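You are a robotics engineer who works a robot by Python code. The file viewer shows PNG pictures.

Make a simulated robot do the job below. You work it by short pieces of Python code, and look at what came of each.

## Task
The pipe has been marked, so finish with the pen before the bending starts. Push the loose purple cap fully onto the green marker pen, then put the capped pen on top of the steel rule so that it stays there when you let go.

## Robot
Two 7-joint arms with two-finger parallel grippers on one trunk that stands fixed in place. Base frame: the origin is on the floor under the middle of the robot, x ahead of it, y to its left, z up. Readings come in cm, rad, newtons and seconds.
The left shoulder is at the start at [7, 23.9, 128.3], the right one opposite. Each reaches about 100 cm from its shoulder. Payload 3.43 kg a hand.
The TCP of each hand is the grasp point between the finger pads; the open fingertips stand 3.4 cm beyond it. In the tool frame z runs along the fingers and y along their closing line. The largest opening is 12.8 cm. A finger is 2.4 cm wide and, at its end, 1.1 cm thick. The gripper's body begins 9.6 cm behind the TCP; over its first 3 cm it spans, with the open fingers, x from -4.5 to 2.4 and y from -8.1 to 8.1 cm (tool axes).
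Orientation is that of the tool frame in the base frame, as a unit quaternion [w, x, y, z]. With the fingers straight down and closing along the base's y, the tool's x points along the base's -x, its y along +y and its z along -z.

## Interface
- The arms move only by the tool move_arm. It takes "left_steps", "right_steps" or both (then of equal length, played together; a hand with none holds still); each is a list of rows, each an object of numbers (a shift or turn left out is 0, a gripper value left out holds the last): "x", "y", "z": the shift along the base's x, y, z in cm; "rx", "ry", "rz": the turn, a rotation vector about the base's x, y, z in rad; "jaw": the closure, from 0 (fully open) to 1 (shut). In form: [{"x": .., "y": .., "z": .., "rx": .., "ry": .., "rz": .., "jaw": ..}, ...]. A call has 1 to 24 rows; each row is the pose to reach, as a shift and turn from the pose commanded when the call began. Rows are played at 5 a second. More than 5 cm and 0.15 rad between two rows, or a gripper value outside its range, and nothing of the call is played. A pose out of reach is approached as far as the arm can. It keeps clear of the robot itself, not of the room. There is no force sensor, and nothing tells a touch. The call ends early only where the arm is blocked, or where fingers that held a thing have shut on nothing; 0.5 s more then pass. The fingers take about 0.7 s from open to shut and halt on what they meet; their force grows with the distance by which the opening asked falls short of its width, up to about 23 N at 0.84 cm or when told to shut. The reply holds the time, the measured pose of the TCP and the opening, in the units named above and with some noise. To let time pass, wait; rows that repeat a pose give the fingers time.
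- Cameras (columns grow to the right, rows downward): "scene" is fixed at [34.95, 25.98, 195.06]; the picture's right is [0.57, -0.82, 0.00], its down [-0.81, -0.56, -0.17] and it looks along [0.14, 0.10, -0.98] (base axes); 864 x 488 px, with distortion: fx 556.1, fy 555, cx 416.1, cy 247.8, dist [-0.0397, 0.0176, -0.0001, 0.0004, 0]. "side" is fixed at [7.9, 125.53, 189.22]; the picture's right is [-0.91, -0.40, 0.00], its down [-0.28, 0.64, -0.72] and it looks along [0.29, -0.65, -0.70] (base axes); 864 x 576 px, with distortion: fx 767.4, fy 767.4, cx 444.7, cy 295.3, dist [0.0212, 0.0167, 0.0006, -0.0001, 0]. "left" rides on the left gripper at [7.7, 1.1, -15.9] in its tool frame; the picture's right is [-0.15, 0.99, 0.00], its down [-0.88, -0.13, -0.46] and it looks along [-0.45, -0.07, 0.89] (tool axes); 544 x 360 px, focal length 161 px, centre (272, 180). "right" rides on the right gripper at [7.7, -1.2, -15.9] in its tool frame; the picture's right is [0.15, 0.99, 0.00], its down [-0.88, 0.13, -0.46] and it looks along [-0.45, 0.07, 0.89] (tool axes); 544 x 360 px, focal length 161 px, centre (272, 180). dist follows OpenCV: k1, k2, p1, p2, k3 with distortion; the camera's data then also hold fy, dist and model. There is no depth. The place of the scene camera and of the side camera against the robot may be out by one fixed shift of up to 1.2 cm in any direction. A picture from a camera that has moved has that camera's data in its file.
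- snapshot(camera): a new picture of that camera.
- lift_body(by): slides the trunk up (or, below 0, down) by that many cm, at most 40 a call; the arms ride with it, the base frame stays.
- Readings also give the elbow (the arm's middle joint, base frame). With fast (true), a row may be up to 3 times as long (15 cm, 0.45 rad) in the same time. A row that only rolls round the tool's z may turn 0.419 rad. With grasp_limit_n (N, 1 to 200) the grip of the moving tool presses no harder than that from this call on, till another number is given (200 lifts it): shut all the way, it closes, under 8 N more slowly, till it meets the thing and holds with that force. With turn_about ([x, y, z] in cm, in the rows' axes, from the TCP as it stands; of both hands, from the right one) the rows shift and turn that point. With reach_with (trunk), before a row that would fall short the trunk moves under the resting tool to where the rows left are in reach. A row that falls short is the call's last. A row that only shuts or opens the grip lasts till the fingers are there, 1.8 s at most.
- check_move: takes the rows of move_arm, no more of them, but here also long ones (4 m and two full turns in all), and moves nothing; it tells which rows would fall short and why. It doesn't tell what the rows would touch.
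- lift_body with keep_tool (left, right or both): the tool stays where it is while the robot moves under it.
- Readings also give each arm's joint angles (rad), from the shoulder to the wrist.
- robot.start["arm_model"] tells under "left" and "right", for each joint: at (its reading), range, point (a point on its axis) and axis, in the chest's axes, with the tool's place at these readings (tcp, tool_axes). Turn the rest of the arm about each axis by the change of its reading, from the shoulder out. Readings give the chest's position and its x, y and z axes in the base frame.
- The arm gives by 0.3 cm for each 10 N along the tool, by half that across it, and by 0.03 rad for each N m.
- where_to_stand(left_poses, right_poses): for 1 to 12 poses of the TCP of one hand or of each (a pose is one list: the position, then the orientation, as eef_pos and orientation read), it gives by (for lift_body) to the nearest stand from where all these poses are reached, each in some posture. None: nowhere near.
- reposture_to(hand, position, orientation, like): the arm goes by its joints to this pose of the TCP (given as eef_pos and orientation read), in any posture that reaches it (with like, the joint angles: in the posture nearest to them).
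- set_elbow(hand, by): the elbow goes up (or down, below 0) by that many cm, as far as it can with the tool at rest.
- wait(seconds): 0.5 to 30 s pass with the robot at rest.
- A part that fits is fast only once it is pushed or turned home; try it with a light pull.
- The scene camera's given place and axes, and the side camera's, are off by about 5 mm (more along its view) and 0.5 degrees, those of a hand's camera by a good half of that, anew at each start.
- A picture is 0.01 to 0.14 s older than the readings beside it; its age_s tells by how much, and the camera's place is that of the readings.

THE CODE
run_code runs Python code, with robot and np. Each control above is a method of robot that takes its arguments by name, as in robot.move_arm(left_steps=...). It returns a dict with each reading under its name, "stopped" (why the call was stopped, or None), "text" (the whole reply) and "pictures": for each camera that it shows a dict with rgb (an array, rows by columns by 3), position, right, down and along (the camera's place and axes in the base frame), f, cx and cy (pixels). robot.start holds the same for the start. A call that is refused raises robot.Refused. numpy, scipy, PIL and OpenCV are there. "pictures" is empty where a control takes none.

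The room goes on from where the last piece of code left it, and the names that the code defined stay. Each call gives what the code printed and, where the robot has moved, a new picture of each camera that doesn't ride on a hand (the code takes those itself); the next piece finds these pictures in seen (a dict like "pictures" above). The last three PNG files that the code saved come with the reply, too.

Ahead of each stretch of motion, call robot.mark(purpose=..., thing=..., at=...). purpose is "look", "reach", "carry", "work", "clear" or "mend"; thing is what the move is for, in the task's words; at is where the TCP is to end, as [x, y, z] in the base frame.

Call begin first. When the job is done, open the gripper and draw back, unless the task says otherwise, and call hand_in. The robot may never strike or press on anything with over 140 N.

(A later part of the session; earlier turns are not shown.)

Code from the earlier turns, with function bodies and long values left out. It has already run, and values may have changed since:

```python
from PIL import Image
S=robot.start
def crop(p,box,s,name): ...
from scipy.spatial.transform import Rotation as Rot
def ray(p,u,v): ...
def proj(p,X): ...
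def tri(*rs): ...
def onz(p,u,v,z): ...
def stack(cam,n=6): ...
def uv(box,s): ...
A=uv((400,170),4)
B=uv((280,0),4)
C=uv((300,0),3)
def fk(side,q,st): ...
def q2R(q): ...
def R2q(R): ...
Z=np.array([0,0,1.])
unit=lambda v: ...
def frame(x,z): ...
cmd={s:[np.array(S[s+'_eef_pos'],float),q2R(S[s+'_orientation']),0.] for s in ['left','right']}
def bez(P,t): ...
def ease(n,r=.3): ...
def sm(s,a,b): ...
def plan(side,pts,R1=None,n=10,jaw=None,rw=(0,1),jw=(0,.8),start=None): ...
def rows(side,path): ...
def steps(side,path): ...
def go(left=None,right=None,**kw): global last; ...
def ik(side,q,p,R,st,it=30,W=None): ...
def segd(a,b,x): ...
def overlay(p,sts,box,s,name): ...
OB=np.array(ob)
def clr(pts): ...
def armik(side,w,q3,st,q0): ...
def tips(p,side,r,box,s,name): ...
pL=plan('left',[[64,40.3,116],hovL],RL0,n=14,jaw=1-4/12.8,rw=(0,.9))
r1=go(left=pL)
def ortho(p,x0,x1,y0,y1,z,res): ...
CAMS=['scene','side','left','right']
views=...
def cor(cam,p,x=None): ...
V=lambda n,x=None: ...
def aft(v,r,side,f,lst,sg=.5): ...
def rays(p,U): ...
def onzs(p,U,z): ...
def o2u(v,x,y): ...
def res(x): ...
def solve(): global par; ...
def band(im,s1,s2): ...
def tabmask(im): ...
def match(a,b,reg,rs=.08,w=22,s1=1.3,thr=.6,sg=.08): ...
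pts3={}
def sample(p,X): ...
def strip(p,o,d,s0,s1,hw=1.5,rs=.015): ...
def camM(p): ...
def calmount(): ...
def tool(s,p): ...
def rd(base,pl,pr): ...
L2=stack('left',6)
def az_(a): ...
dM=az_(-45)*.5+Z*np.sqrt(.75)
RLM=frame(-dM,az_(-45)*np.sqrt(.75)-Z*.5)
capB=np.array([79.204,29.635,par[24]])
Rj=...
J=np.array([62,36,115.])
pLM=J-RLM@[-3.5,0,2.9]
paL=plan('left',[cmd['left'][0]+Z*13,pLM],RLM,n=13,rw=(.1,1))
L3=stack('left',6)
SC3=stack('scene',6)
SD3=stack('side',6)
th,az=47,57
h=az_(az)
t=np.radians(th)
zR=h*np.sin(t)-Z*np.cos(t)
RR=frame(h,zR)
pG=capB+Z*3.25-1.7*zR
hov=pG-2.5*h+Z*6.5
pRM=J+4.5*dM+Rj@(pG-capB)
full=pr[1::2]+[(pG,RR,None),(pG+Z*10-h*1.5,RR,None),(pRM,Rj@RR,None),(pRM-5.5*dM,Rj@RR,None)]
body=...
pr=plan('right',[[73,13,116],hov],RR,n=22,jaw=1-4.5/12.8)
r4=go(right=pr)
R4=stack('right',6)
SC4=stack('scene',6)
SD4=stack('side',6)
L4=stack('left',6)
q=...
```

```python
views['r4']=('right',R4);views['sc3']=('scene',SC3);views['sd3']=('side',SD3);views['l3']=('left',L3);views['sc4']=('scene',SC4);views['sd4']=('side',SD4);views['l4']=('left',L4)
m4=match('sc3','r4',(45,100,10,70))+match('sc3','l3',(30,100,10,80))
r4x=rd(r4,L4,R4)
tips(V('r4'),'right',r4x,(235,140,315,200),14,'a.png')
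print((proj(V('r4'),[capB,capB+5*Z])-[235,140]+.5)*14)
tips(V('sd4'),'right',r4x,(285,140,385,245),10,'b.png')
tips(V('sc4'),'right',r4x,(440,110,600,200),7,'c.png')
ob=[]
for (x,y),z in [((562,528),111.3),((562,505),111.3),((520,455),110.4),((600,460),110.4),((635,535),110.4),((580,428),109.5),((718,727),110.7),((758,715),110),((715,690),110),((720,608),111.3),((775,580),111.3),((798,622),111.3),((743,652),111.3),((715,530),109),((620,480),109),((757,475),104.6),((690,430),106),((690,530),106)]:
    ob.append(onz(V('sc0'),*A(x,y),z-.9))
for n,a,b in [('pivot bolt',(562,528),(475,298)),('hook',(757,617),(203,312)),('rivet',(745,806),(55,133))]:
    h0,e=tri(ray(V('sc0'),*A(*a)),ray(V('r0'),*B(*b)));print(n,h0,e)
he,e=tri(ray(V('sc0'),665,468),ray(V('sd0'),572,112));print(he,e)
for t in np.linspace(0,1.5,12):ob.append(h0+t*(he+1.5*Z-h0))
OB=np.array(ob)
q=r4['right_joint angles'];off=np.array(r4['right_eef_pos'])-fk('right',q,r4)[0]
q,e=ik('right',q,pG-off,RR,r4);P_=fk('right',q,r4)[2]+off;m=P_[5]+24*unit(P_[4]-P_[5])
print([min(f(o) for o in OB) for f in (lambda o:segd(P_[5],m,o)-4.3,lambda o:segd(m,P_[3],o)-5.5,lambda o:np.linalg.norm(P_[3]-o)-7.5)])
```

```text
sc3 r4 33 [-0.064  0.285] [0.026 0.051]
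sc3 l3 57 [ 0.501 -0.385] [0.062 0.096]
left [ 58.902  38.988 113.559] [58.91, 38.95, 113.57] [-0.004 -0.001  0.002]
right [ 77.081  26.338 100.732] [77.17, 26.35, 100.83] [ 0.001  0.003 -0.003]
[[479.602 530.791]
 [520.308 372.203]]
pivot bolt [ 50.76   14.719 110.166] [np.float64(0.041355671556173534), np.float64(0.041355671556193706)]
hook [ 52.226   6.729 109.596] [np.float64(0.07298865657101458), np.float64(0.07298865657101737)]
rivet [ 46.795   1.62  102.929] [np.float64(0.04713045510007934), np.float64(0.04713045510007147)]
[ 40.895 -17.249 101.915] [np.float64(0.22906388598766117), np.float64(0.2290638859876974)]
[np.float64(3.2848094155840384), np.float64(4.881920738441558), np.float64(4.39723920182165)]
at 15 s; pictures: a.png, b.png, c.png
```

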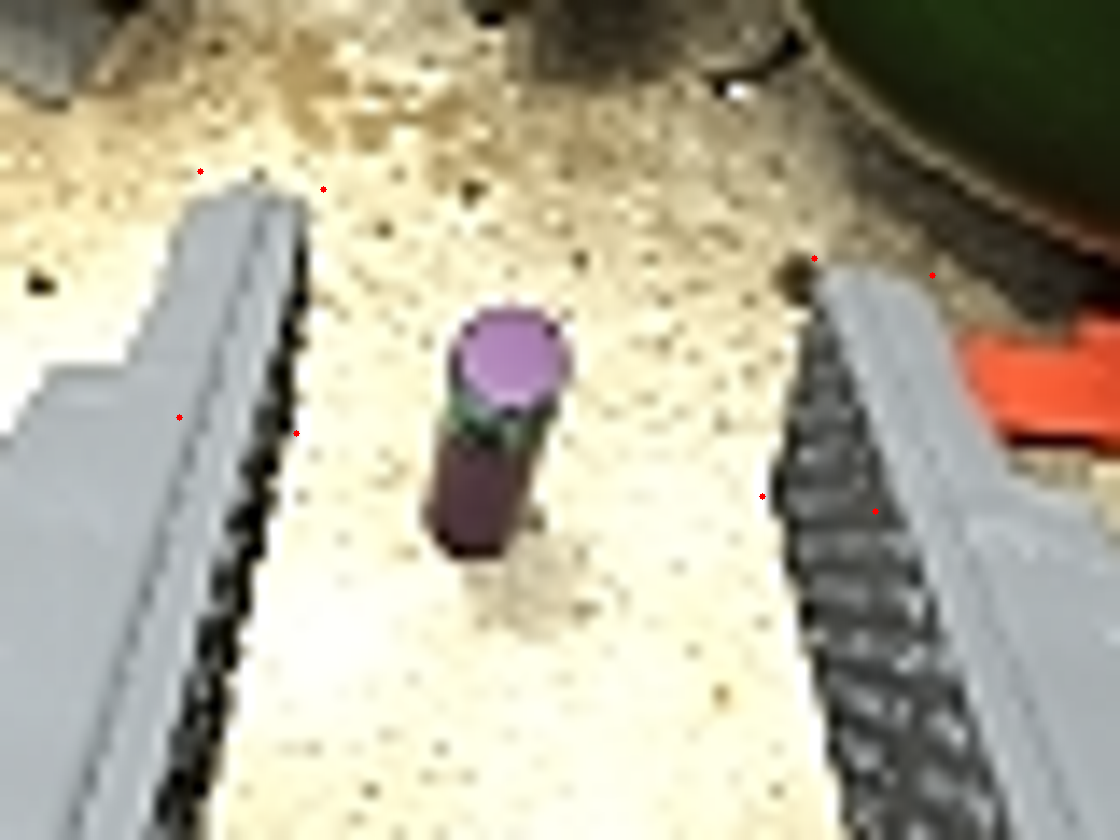

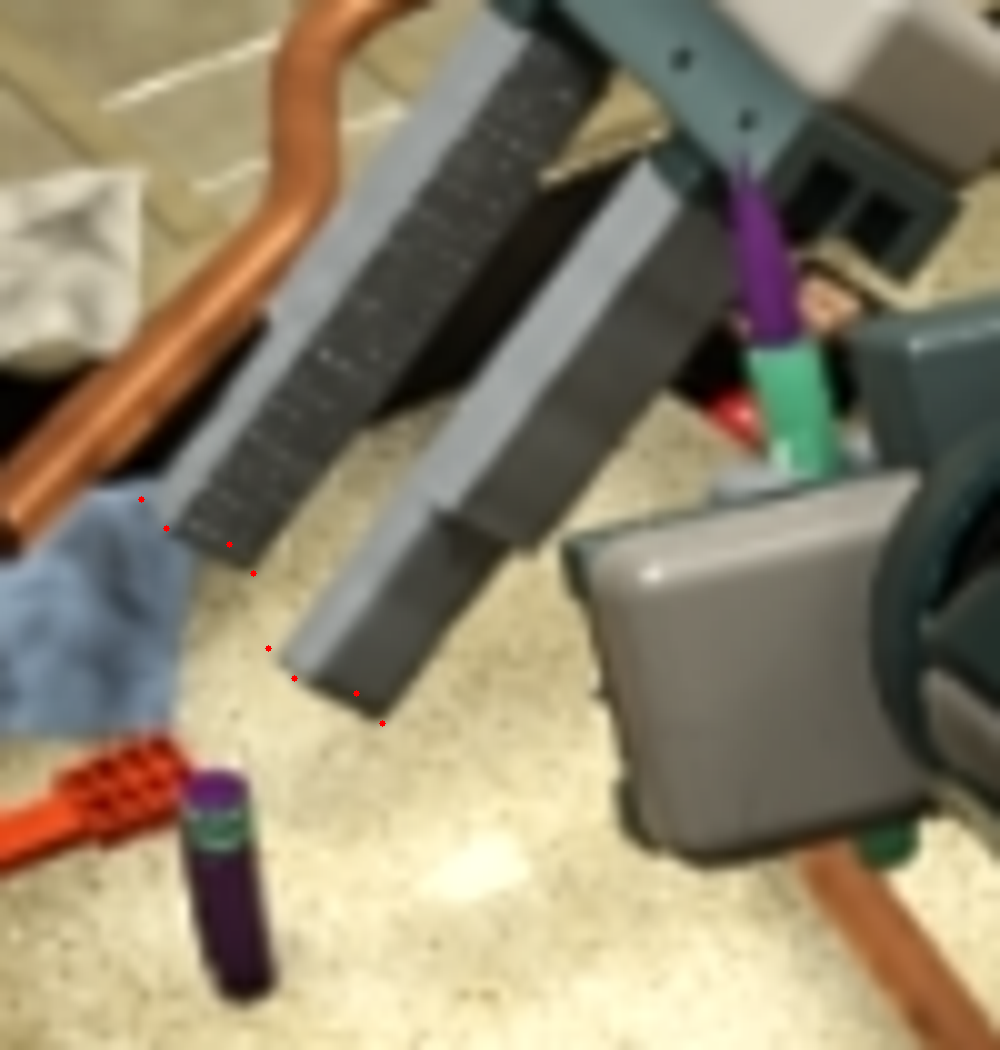

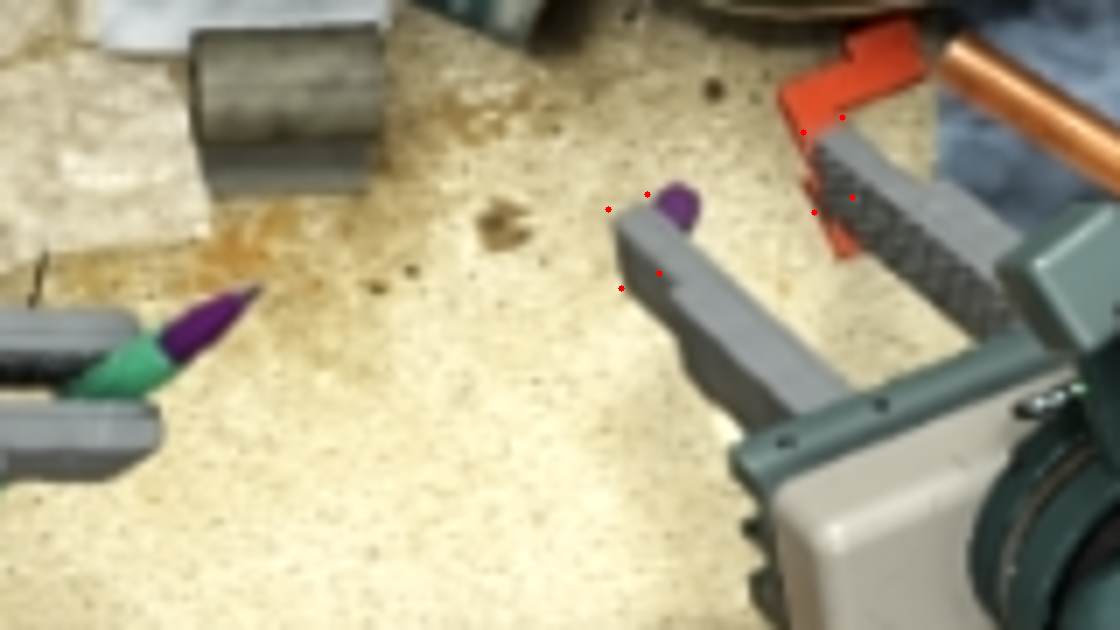

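```python
t,R=tool('right',R4);eR=t-cmd['right'][0]
tgt=pG+.25*h
robot.mark(purpose='reach',thing='purple cap',at=tgt.tolist())
r5=go(right=plan('right',[tgt-eR],n=7,jaw=1-3.0/12.8))
R5=stack('right',6);SC5=stack('scene',6);SD5=stack('side',6)
t,R=tool('right',R5);e=RR.T@(t-tgt);print('tool err',e)
tips(cor('right',R5),'right',r5,(235,140,315,200),12,'a.png')
if abs(e[1])<.2 and np.linalg.norm(e)<.45 and not r5['stopped']:
    r6=go(right=[(cmd['right'][0],cmd['right'][1],1.0)])
    R6=stack('right',6);SC6=stack('scene',6);SD6=stack('side',6)
    crop(R6,(235,140,315,200),12,'b.png');crop(SD6,(280,190,350,255),12,'c.png')
else: crop(SD5,(280,190,350,255),12,'c.png')
```

```text
right err [ 0.053 -0.12   0.154] [-0.001  0.     0.001]
None clock: 17.4
left_eef_pos: [58.91, 38.95, 113.57]
left_orientation: [0.46, 0.33, 0.802, -0.192]
left_finger_gap: 1.01
left_joint angles: [0.876, 1.489, -0.908, 2.011, 1.957, -0.583, -0.524]
left_elbow: [13.0, 66.47, 126.11]
right_eef_pos: [78.8, 28.84, 94.2]
right_orientation: [-0.19, 0.806, 0.438, 0.35]
right_finger_gap: 2.96
right_joint angles: [1.223, -0.258, -1.36, 0.642, -1.88, 0.661, -0.178]
right_elbow: [45.55, -9.79, 114.73]
right joints allow a turn about the tool's z of: [3.316, -2.793]
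trunk travel left (down, up): [-76.3, 17.7]
chest position: [0.37, 0.43, 128.39]
chest axes: [[1.0, 0.0, -0.0038], [0.0, 1.0, -0.0028], [0.0038, 0.0028, 1.0]]
tool err [-0.058  0.195 -0.079]
right err [ 0.033 -0.13   0.154] [-0.004  0.002 -0.001]
None clock: 17.9
left_eef_pos: [58.91, 38.96, 113.56]
left_orientation: [0.46, 0.33, 0.802, -0.192]
left_finger_gap: 1.01
left_joint angles: [0.876, 1.489, -0.908, 2.011, 1.957, -0.585, -0.524]
left_elbow: [13.0, 66.47, 126.11]
right_eef_pos: [78.78, 28.83, 94.2]
right_orientation: [-0.189, 0.807, 0.438, 0.349]
right_finger_gap: 1.21
right_joint angles: [1.225, -0.258, -1.36, 0.642, -1.88, 0.663, -0.178]
right_elbow: [45.55, -9.79, 114.73]
right joints allow a turn about the tool's z of: [3.316, -2.793]
trunk travel left (down, up): [-76.3, 17.7]
chest position: [0.37, 0.43, 128.39]
chest axes: [[1.0, 0.0, -0.0037], [0.0, 1.0, -0.0028], [0.0037, 0.0028, 1.0]]
at 18 s; pictures: scene, side, a.png, b.png, c.png
```

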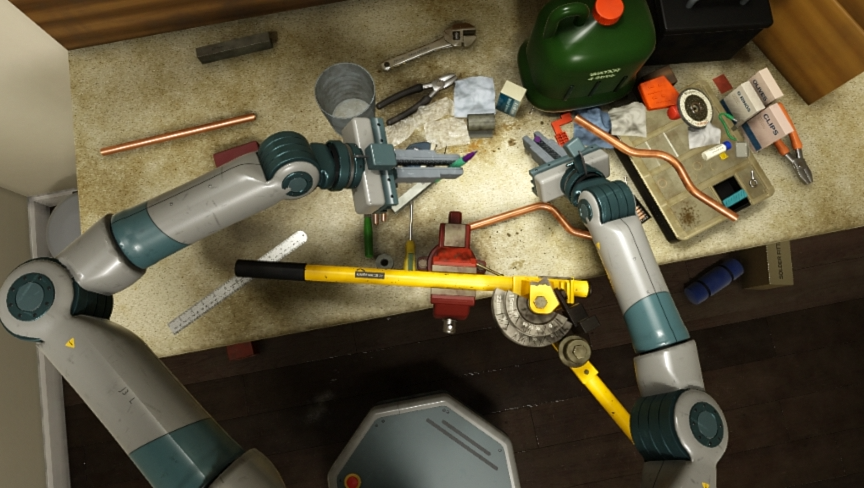

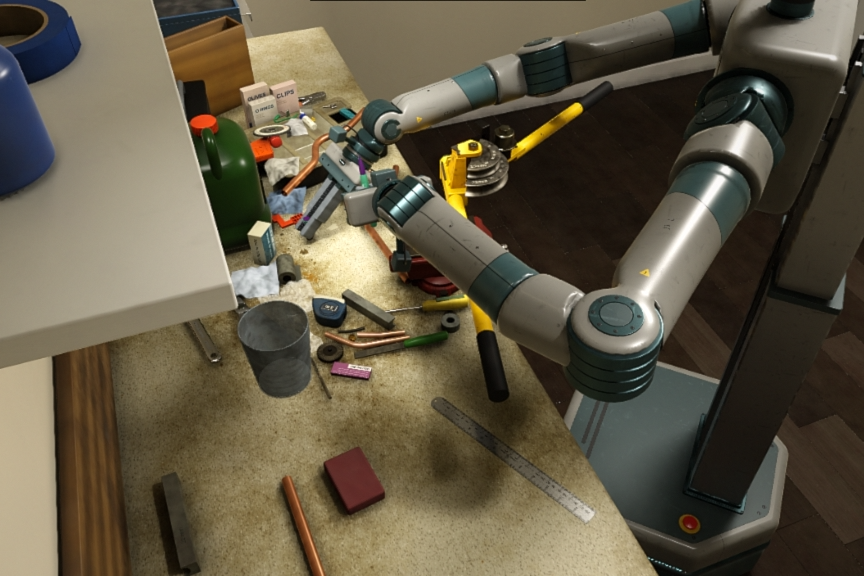

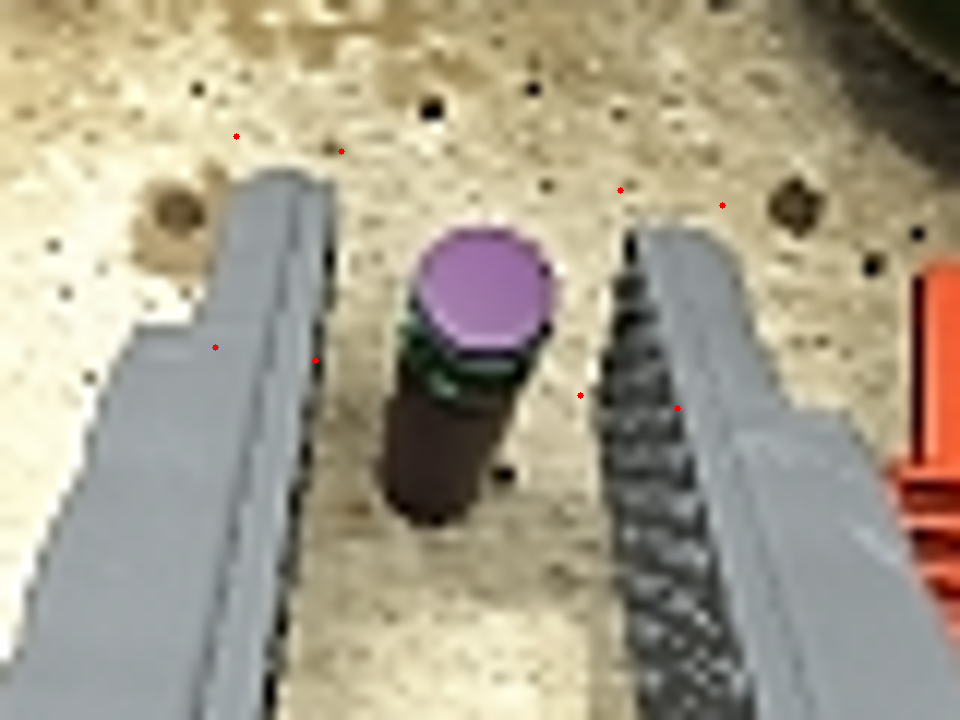

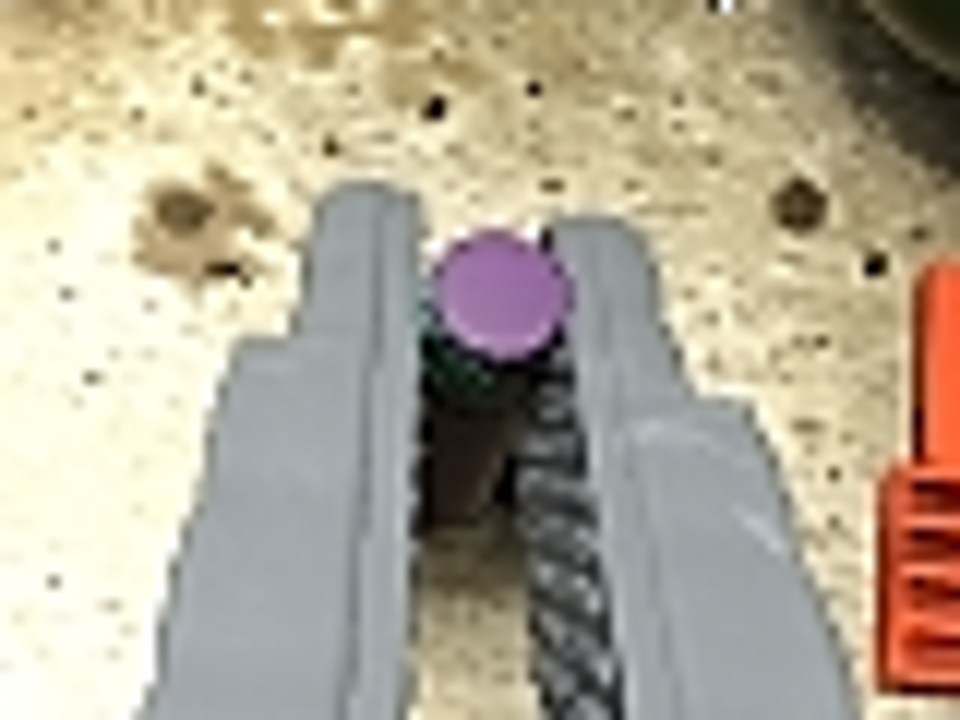

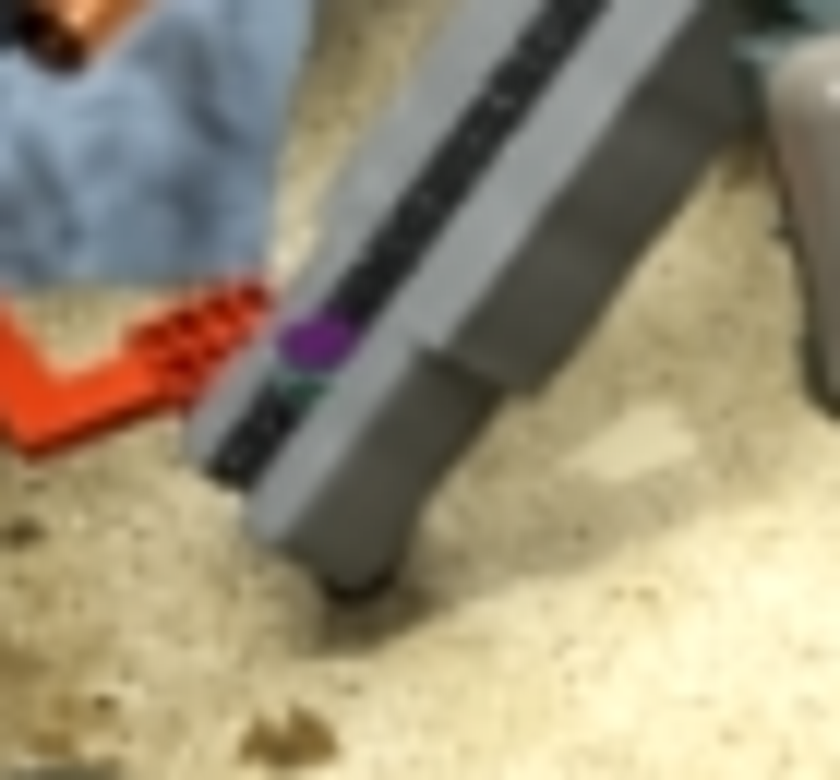

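```python
L6=stack('left',6)
tL,RL=tool('left',L6)
t2,R2_=tool('left',L2)
tailL=R2_.T@(pts3['tail']-t2);tipL=R2_.T@(pts3['tip']-t2);print(tailL,tipL)
tailL[1]=tipL[1]=0;tailL[2]=tipL[2]=2.93
tailW=tL+RL@tailL;tipW=tL+RL@tipL;dW=unit(tipW-tailW);print(tailW,tipW,dW)
Image.fromarray(np.vstack([strip(p,tailW,dW,-1.5,14) for p in [cor('scene',SC6),cor('side',SD3),cor('side',SD6),cor('left',L6),cor('left',L2)|{k:cor('left',L6)[k] for k in ['position','right','down','along']}]])).save('a.png')
for p in [cor('scene',SC6),cor('side',SD6),cor('left',L6)]:
    v=unit(tipW-p['position']);print('n in L',RL.T@unit(np.cross(dW,v)),'view',RL.T@v)
```

```text
[5.743 0.156 2.9  ] [-6.248  0.241  2.929]
[ 58.637  39.21  107.119] [ 62.94   35.027 117.501] [ 0.359 -0.349  0.866]
n in L [ 0.     0.884 -0.467] view [0.726 0.322 0.608]
n in L [0.    0.98  0.198] view [ 0.079 -0.197  0.977]
n in L [0.    0.998 0.06 ] view [-0.597 -0.048  0.801]
at 18 s; pictures: a.png
```

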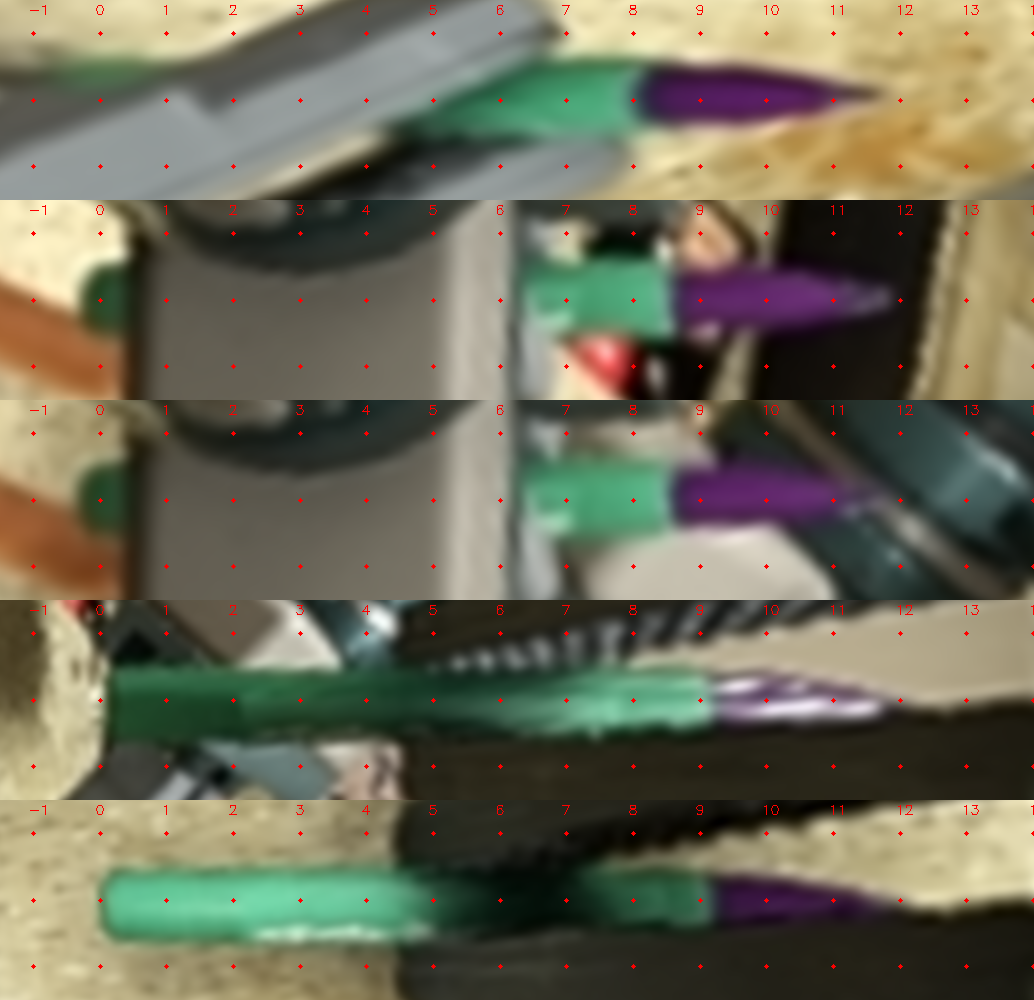

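```python
t6,R6_=tool('right',R6)
mouthR=np.array([-2.32,0,4.0]);axR=R6_.T@Z;axR[1]=0;axR=unit(axR);print(axR)
c=np.cross(RR@axR,dW);RM=Rot.from_rotvec(unit(c)*np.arcsin(np.linalg.norm(c))).as_matrix()@RR
eR=t6-cmd['right'][0]
pRM=tipW+1.0*dW-RM@mouthR
p0=cmd['right'][0]
pa=plan('right',[p0+Z*14-h*1,pRM+dW*5+np.array([3,-1,0]),pRM-eR],RM,n=15,rw=(.1,.9))
print(steps('right',pa),robot.check_move(right_steps=rows('right',pa))['text'])
for a,b,_ in pa[-7:]:
    m=a+b@mouthR-tipW;X=a+body@b.T;print('ax %.1f lat %.1f body %.1f'%(m@dW,np.linalg.norm(np.cross(m,dW)),min(segd(tailW,tipW,x) for x in X[:13])))
robot.mark(purpose='carry',thing='purple cap',at=pRM.tolist())
r7=go(right=pa)
def allpics(n=6): return {c:stack(c,n) for c in CAMS}
P7=allpics()
def show(P,s0=5,s1=20,name='a.png'):
    tL,RL=tool('left',P['left']);tR,RR_=tool('right',P['right'])
    o=tL+RL@tailL;d=-RL[:,0]
    print('mouth in L rel. tail',RL.T@(tR+RR_@mouthR-o),'cap axis in L',RL.T@RR_@axR,'L',tL,'R',tR)
    Image.fromarray(np.vstack([strip(cor(c,P[c]),o,d,s0,s1,hw=2) for c in CAMS])).save(name)
show(P7);crop(P7['right'],(235,140,315,200),12,'b.png')
```

```text
[ 0.729  0.    -0.685]
(np.float64(3.343970465833321), 0.06230167137005883) every row is in reach
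ax -0.6 lat 11.7 body 11.4
ax 1.1 lat 8.5 body 12.8
ax 2.3 lat 5.3 body 14.6
ax 2.6 lat 2.5 body 15.1
ax 2.0 lat 0.9 body 14.7
ax 1.1 lat 0.3 body 14.2
ax 0.8 lat 0.3 body 14.0
right err [-0.079 -0.166  0.131] [-0.002  0.002  0.005]
None clock: 21.8
left_eef_pos: [58.91, 38.95, 113.57]
left_orientation: [0.46, 0.33, 0.802, -0.192]
left_finger_gap: 1.01
left_joint angles: [0.876, 1.489, -0.908, 2.011, 1.958, -0.585, -0.524]
left_elbow: [13.0, 66.47, 126.11]
right_eef_pos: [64.06, 32.23, 122.1]
right_orientation: [-0.41, 0.809, 0.327, 0.264]
right_finger_gap: 1.21
right_joint angles: [1.431, -0.066, -1.175, 1.344, -1.768, 0.904, 0.562]
right_elbow: [49.23, -18.13, 123.6]
right joints allow a turn about the tool's z of: [2.618, -3.491]
trunk travel left (down, up): [-76.3, 17.7]
chest position: [0.37, 0.4, 128.39]
chest axes: [[1.0, 0.0, -0.0037], [0.0, 1.0, -0.0026], [0.0037, 0.0026, 1.0]]
mouth in L rel. tail [-12.839  -0.023  -0.022] cap axis in L [-1.     0.003 -0.   ] L [ 58.911  38.987 113.561] R [ 64.076  32.091 121.961]
at 22 s; pictures: scene, side, a.png, b.png
```

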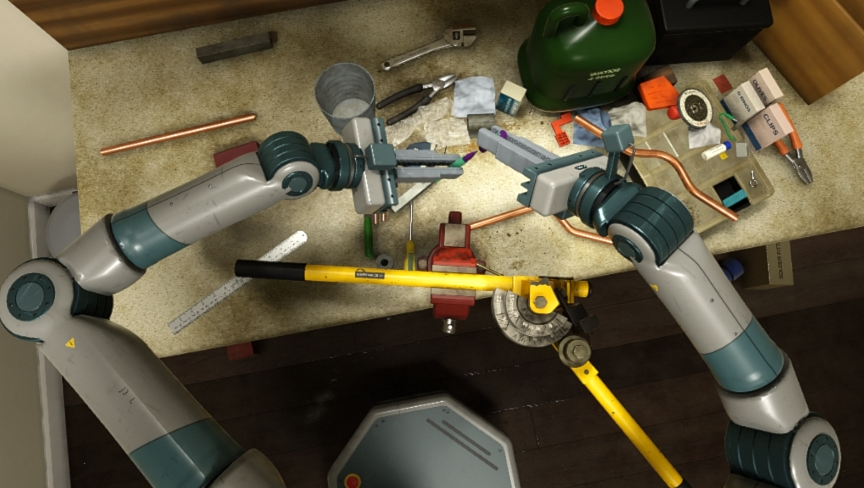

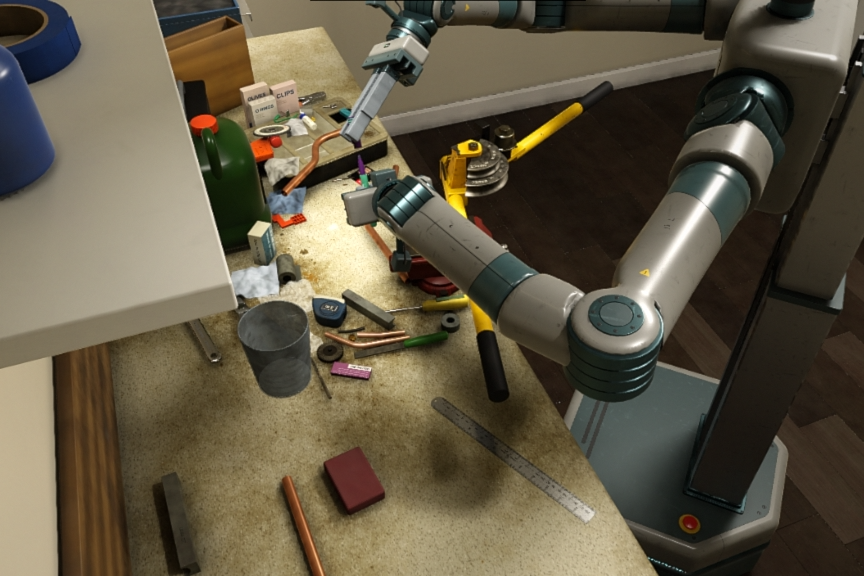

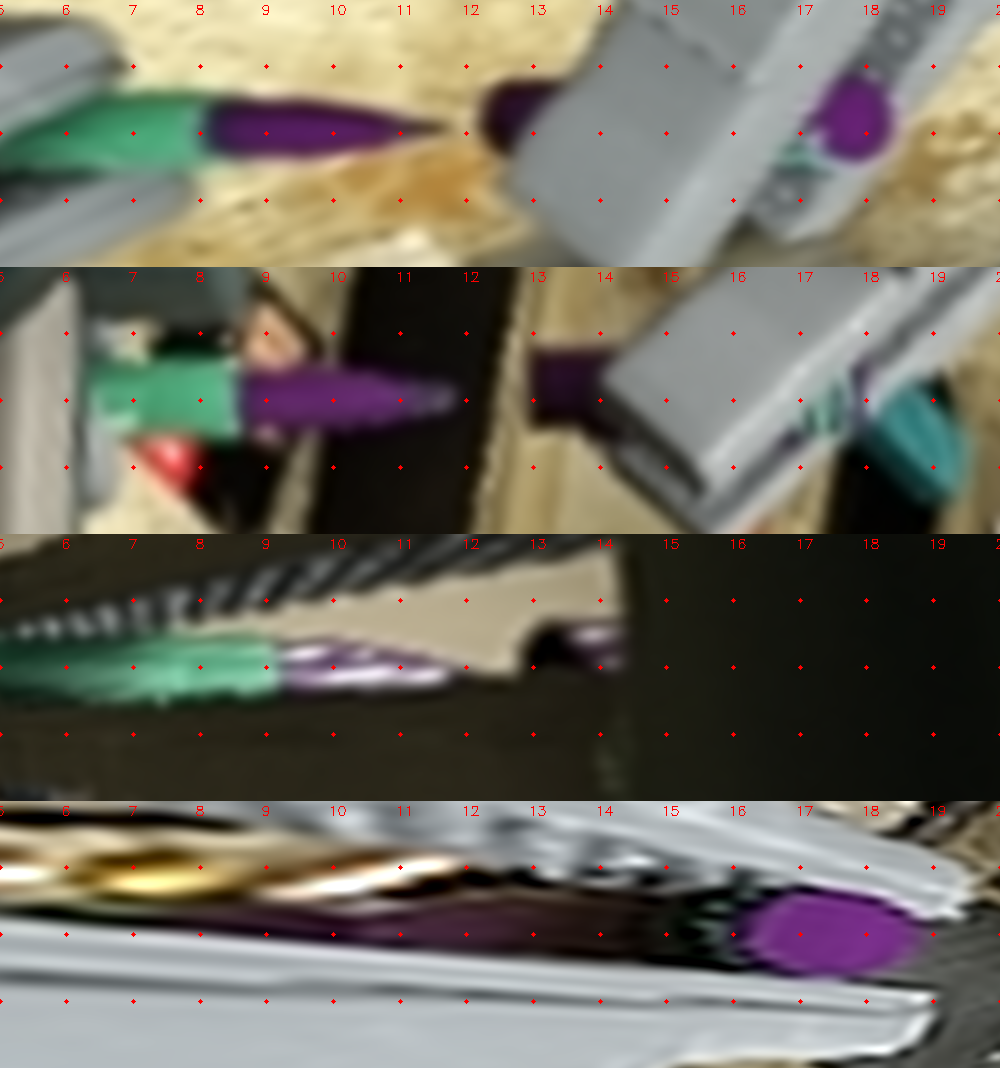

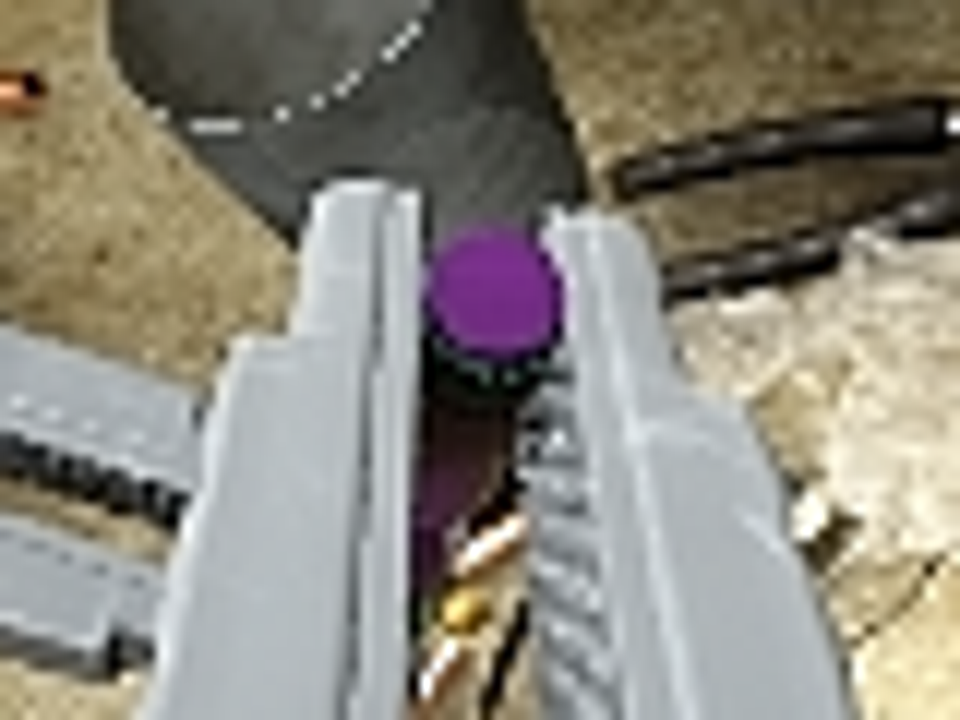

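```python
p0=cmd['right'][0];yL=RL[:,1];zL=RL[:,2]
tg=p0+.14*yL-2.4*dW
robot.mark(purpose='work',thing='purple cap onto green marker pen',at=(tg-2.0*dW).tolist())
r8=go(right=plan('right',[p0+.14*yL-.5*dW,tg],n=5))
P8=allpics();show(P8,4,19)
```

```text
right err [-0.257 -0.183  0.119] [-0.002  0.002  0.005]
None clock: 23.3
left_eef_pos: [58.91, 38.96, 113.56]
left_orientation: [0.46, 0.33, 0.802, -0.192]
left_finger_gap: 1.01
left_joint angles: [0.876, 1.489, -0.908, 2.011, 1.958, -0.585, -0.524]
left_elbow: [13.0, 66.47, 126.11]
right_eef_pos: [63.12, 33.15, 120.01]
right_orientation: [-0.41, 0.809, 0.327, 0.264]
right_finger_gap: 1.21
right_joint angles: [1.403, -0.079, -1.197, 1.354, -1.806, 0.88, 0.583]
right_elbow: [49.02, -17.54, 122.28]
right joints allow a turn about the tool's z of: [2.618, -3.491]
trunk travel left (down, up): [-76.3, 17.7]
chest position: [0.36, 0.41, 128.39]
chest axes: [[1.0, 0.0, -0.0037], [0.0, 1.0, -0.0027], [0.0037, 0.0027, 1.0]]
mouth in L rel. tail [-10.493   0.172  -0.258] cap axis in L [-1.     0.003  0.   ] L [ 58.913  38.999 113.559] R [ 63.235  33.202 120.042]
at 23 s; pictures: scene, side, a.png
```

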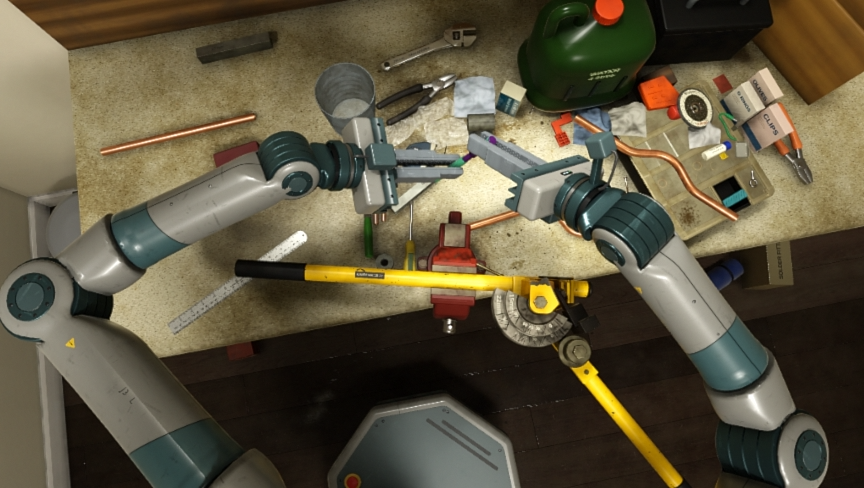

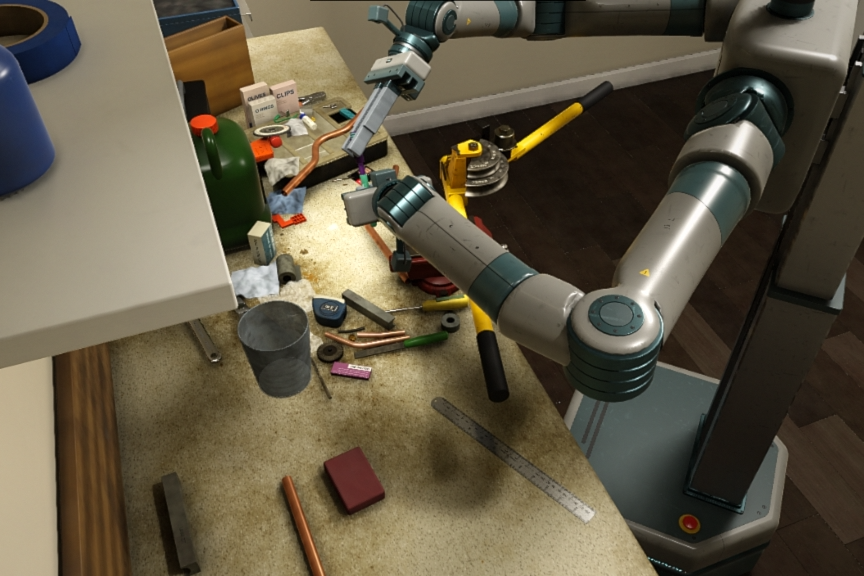

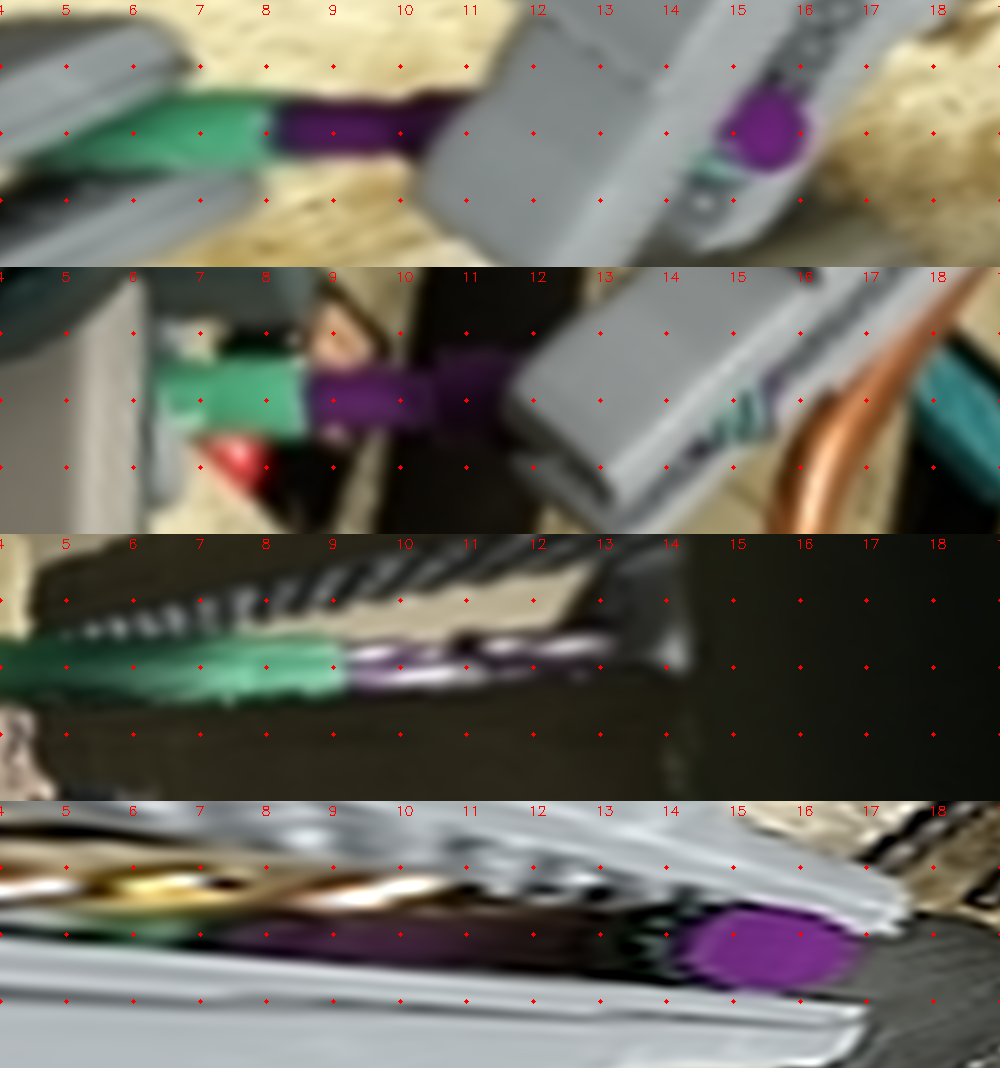

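```python
p0=cmd['right'][0]
tg=p0+.08*zL-2.7*dW
robot.mark(purpose='work',thing='purple cap onto green marker pen',at=tg.tolist())
r9=go(right=plan('right',[p0+.08*zL-.5*dW,tg],n=7))
P9=allpics();show(P9,-1.5,15.5)
```

```text
right err [-0.087 -0.415  0.417] [ 0.004 -0.005  0.   ]
None clock: 25.0
left_eef_pos: [58.81, 39.08, 113.16]
left_orientation: [0.455, 0.331, 0.804, -0.191]
left_finger_gap: 1.01
left_joint angles: [0.876, 1.489, -0.909, 2.009, 1.951, -0.593, -0.518]
left_elbow: [13.0, 66.47, 126.11]
right_eef_pos: [62.37, 33.81, 117.93]
right_orientation: [-0.411, 0.808, 0.326, 0.269]
right_finger_gap: 1.21
right_joint angles: [1.372, -0.082, -1.222, 1.377, -1.857, 0.853, 0.613]
right_elbow: [48.86, -17.45, 120.95]
right joints allow a turn about the tool's z of: [2.618, -3.665]
trunk travel left (down, up): [-76.3, 17.7]
chest position: [0.36, 0.41, 128.39]
chest axes: [[1.0, 0.0, -0.0037], [0.0, 1.0, -0.0026], [0.0037, 0.0026, 1.0]]
mouth in L rel. tail [-8.662  0.112 -0.05 ] cap axis in L [-1.    -0.004 -0.014] L [ 58.742  39.168 113.167] R [ 62.467  33.811 117.904]
at 25 s; pictures: scene, side, a.png
```

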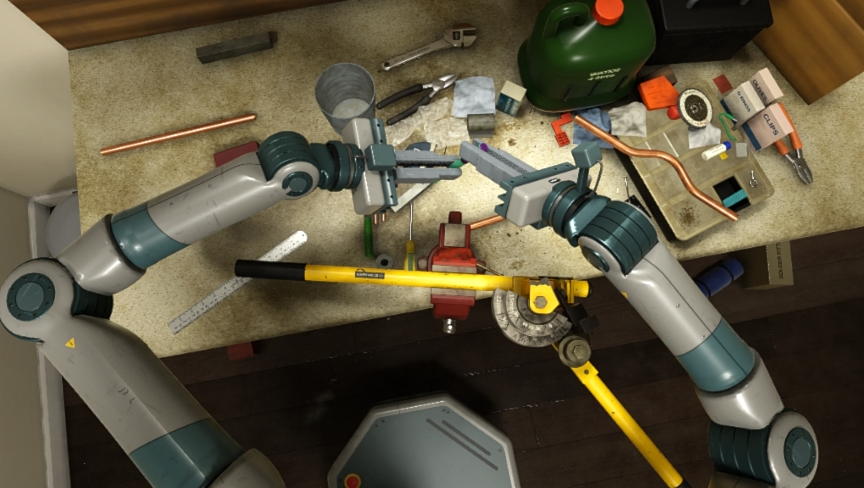

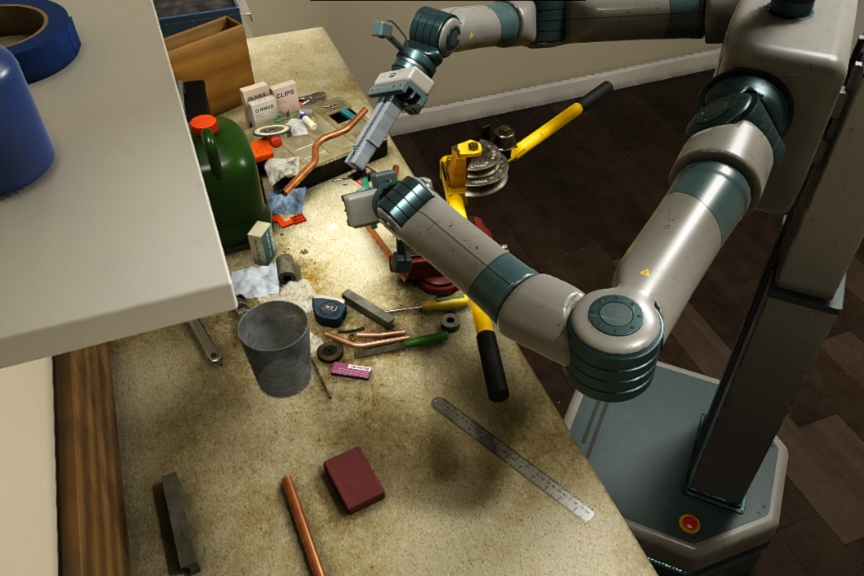

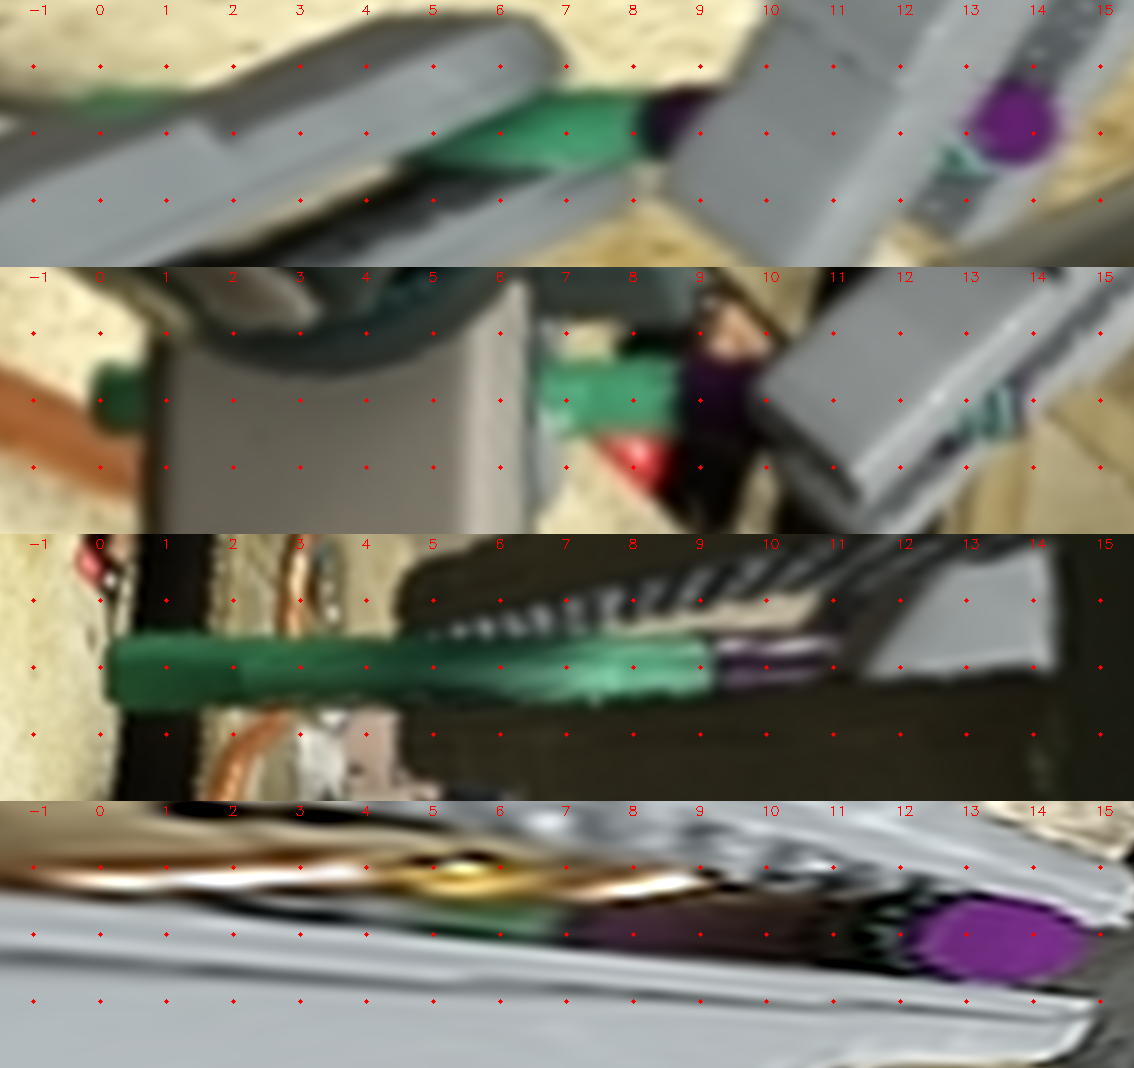

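```python
p0=cmd['right'][0];tg=p0-.4*dW
robot.mark(purpose='work',thing='purple cap onto green marker pen',at=tg.tolist())
r10=go(right=plan('right',[tg],n=2))
P10=allpics();show(P10,-1.5,15.5)
def cmp(Ps,cam,name,s0=-1.5,s1=15.5,hw=1.5):
    ims=[]
    for P in Ps:
        t,R=tool('left',P['left']);ims.append(strip(cor(cam,P[cam]),t+R@tailL,-R[:,0],s0,s1,hw=hw))
    Image.fromarray((255*(np.vstack(ims)/255)**.7).astype(np.uint8)).save(name)
cmp([P7,P8,P9,P10],'side','b.png');cmp([P7,P8,P9,P10],'left','c.png')
```

```text
right err [ 0.107 -0.345  0.643] [ 0.006 -0.005  0.002]
None clock: 25.7
left_eef_pos: [58.73, 39.14, 113.11]
left_orientation: [0.455, 0.331, 0.805, -0.19]
left_finger_gap: 1.01
left_joint angles: [0.876, 1.489, -0.911, 2.009, 1.948, -0.595, -0.518]
left_elbow: [12.89, 66.48, 125.96]
right_eef_pos: [62.42, 34.02, 117.81]
right_orientation: [-0.412, 0.807, 0.326, 0.269]
right_finger_gap: 1.21
right_joint angles: [1.367, -0.082, -1.222, 1.377, -1.861, 0.848, 0.614]
right_elbow: [48.82, -17.49, 120.89]
right joints allow a turn about the tool's z of: [2.618, -3.665]
trunk travel left (down, up): [-76.3, 17.7]
chest position: [0.36, 0.41, 128.39]
chest axes: [[1.0, 0.0, -0.0037], [0.0, 1.0, -0.0027], [0.0037, 0.0027, 1.0]]
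mouth in L rel. tail [-8.486  0.185 -0.321] cap axis in L [-1.    -0.005 -0.014] L [ 58.786  39.037 113.037] R [ 62.346  33.945 117.737]
at 26 s; pictures: scene, side, a.png, b.png, c.png
```

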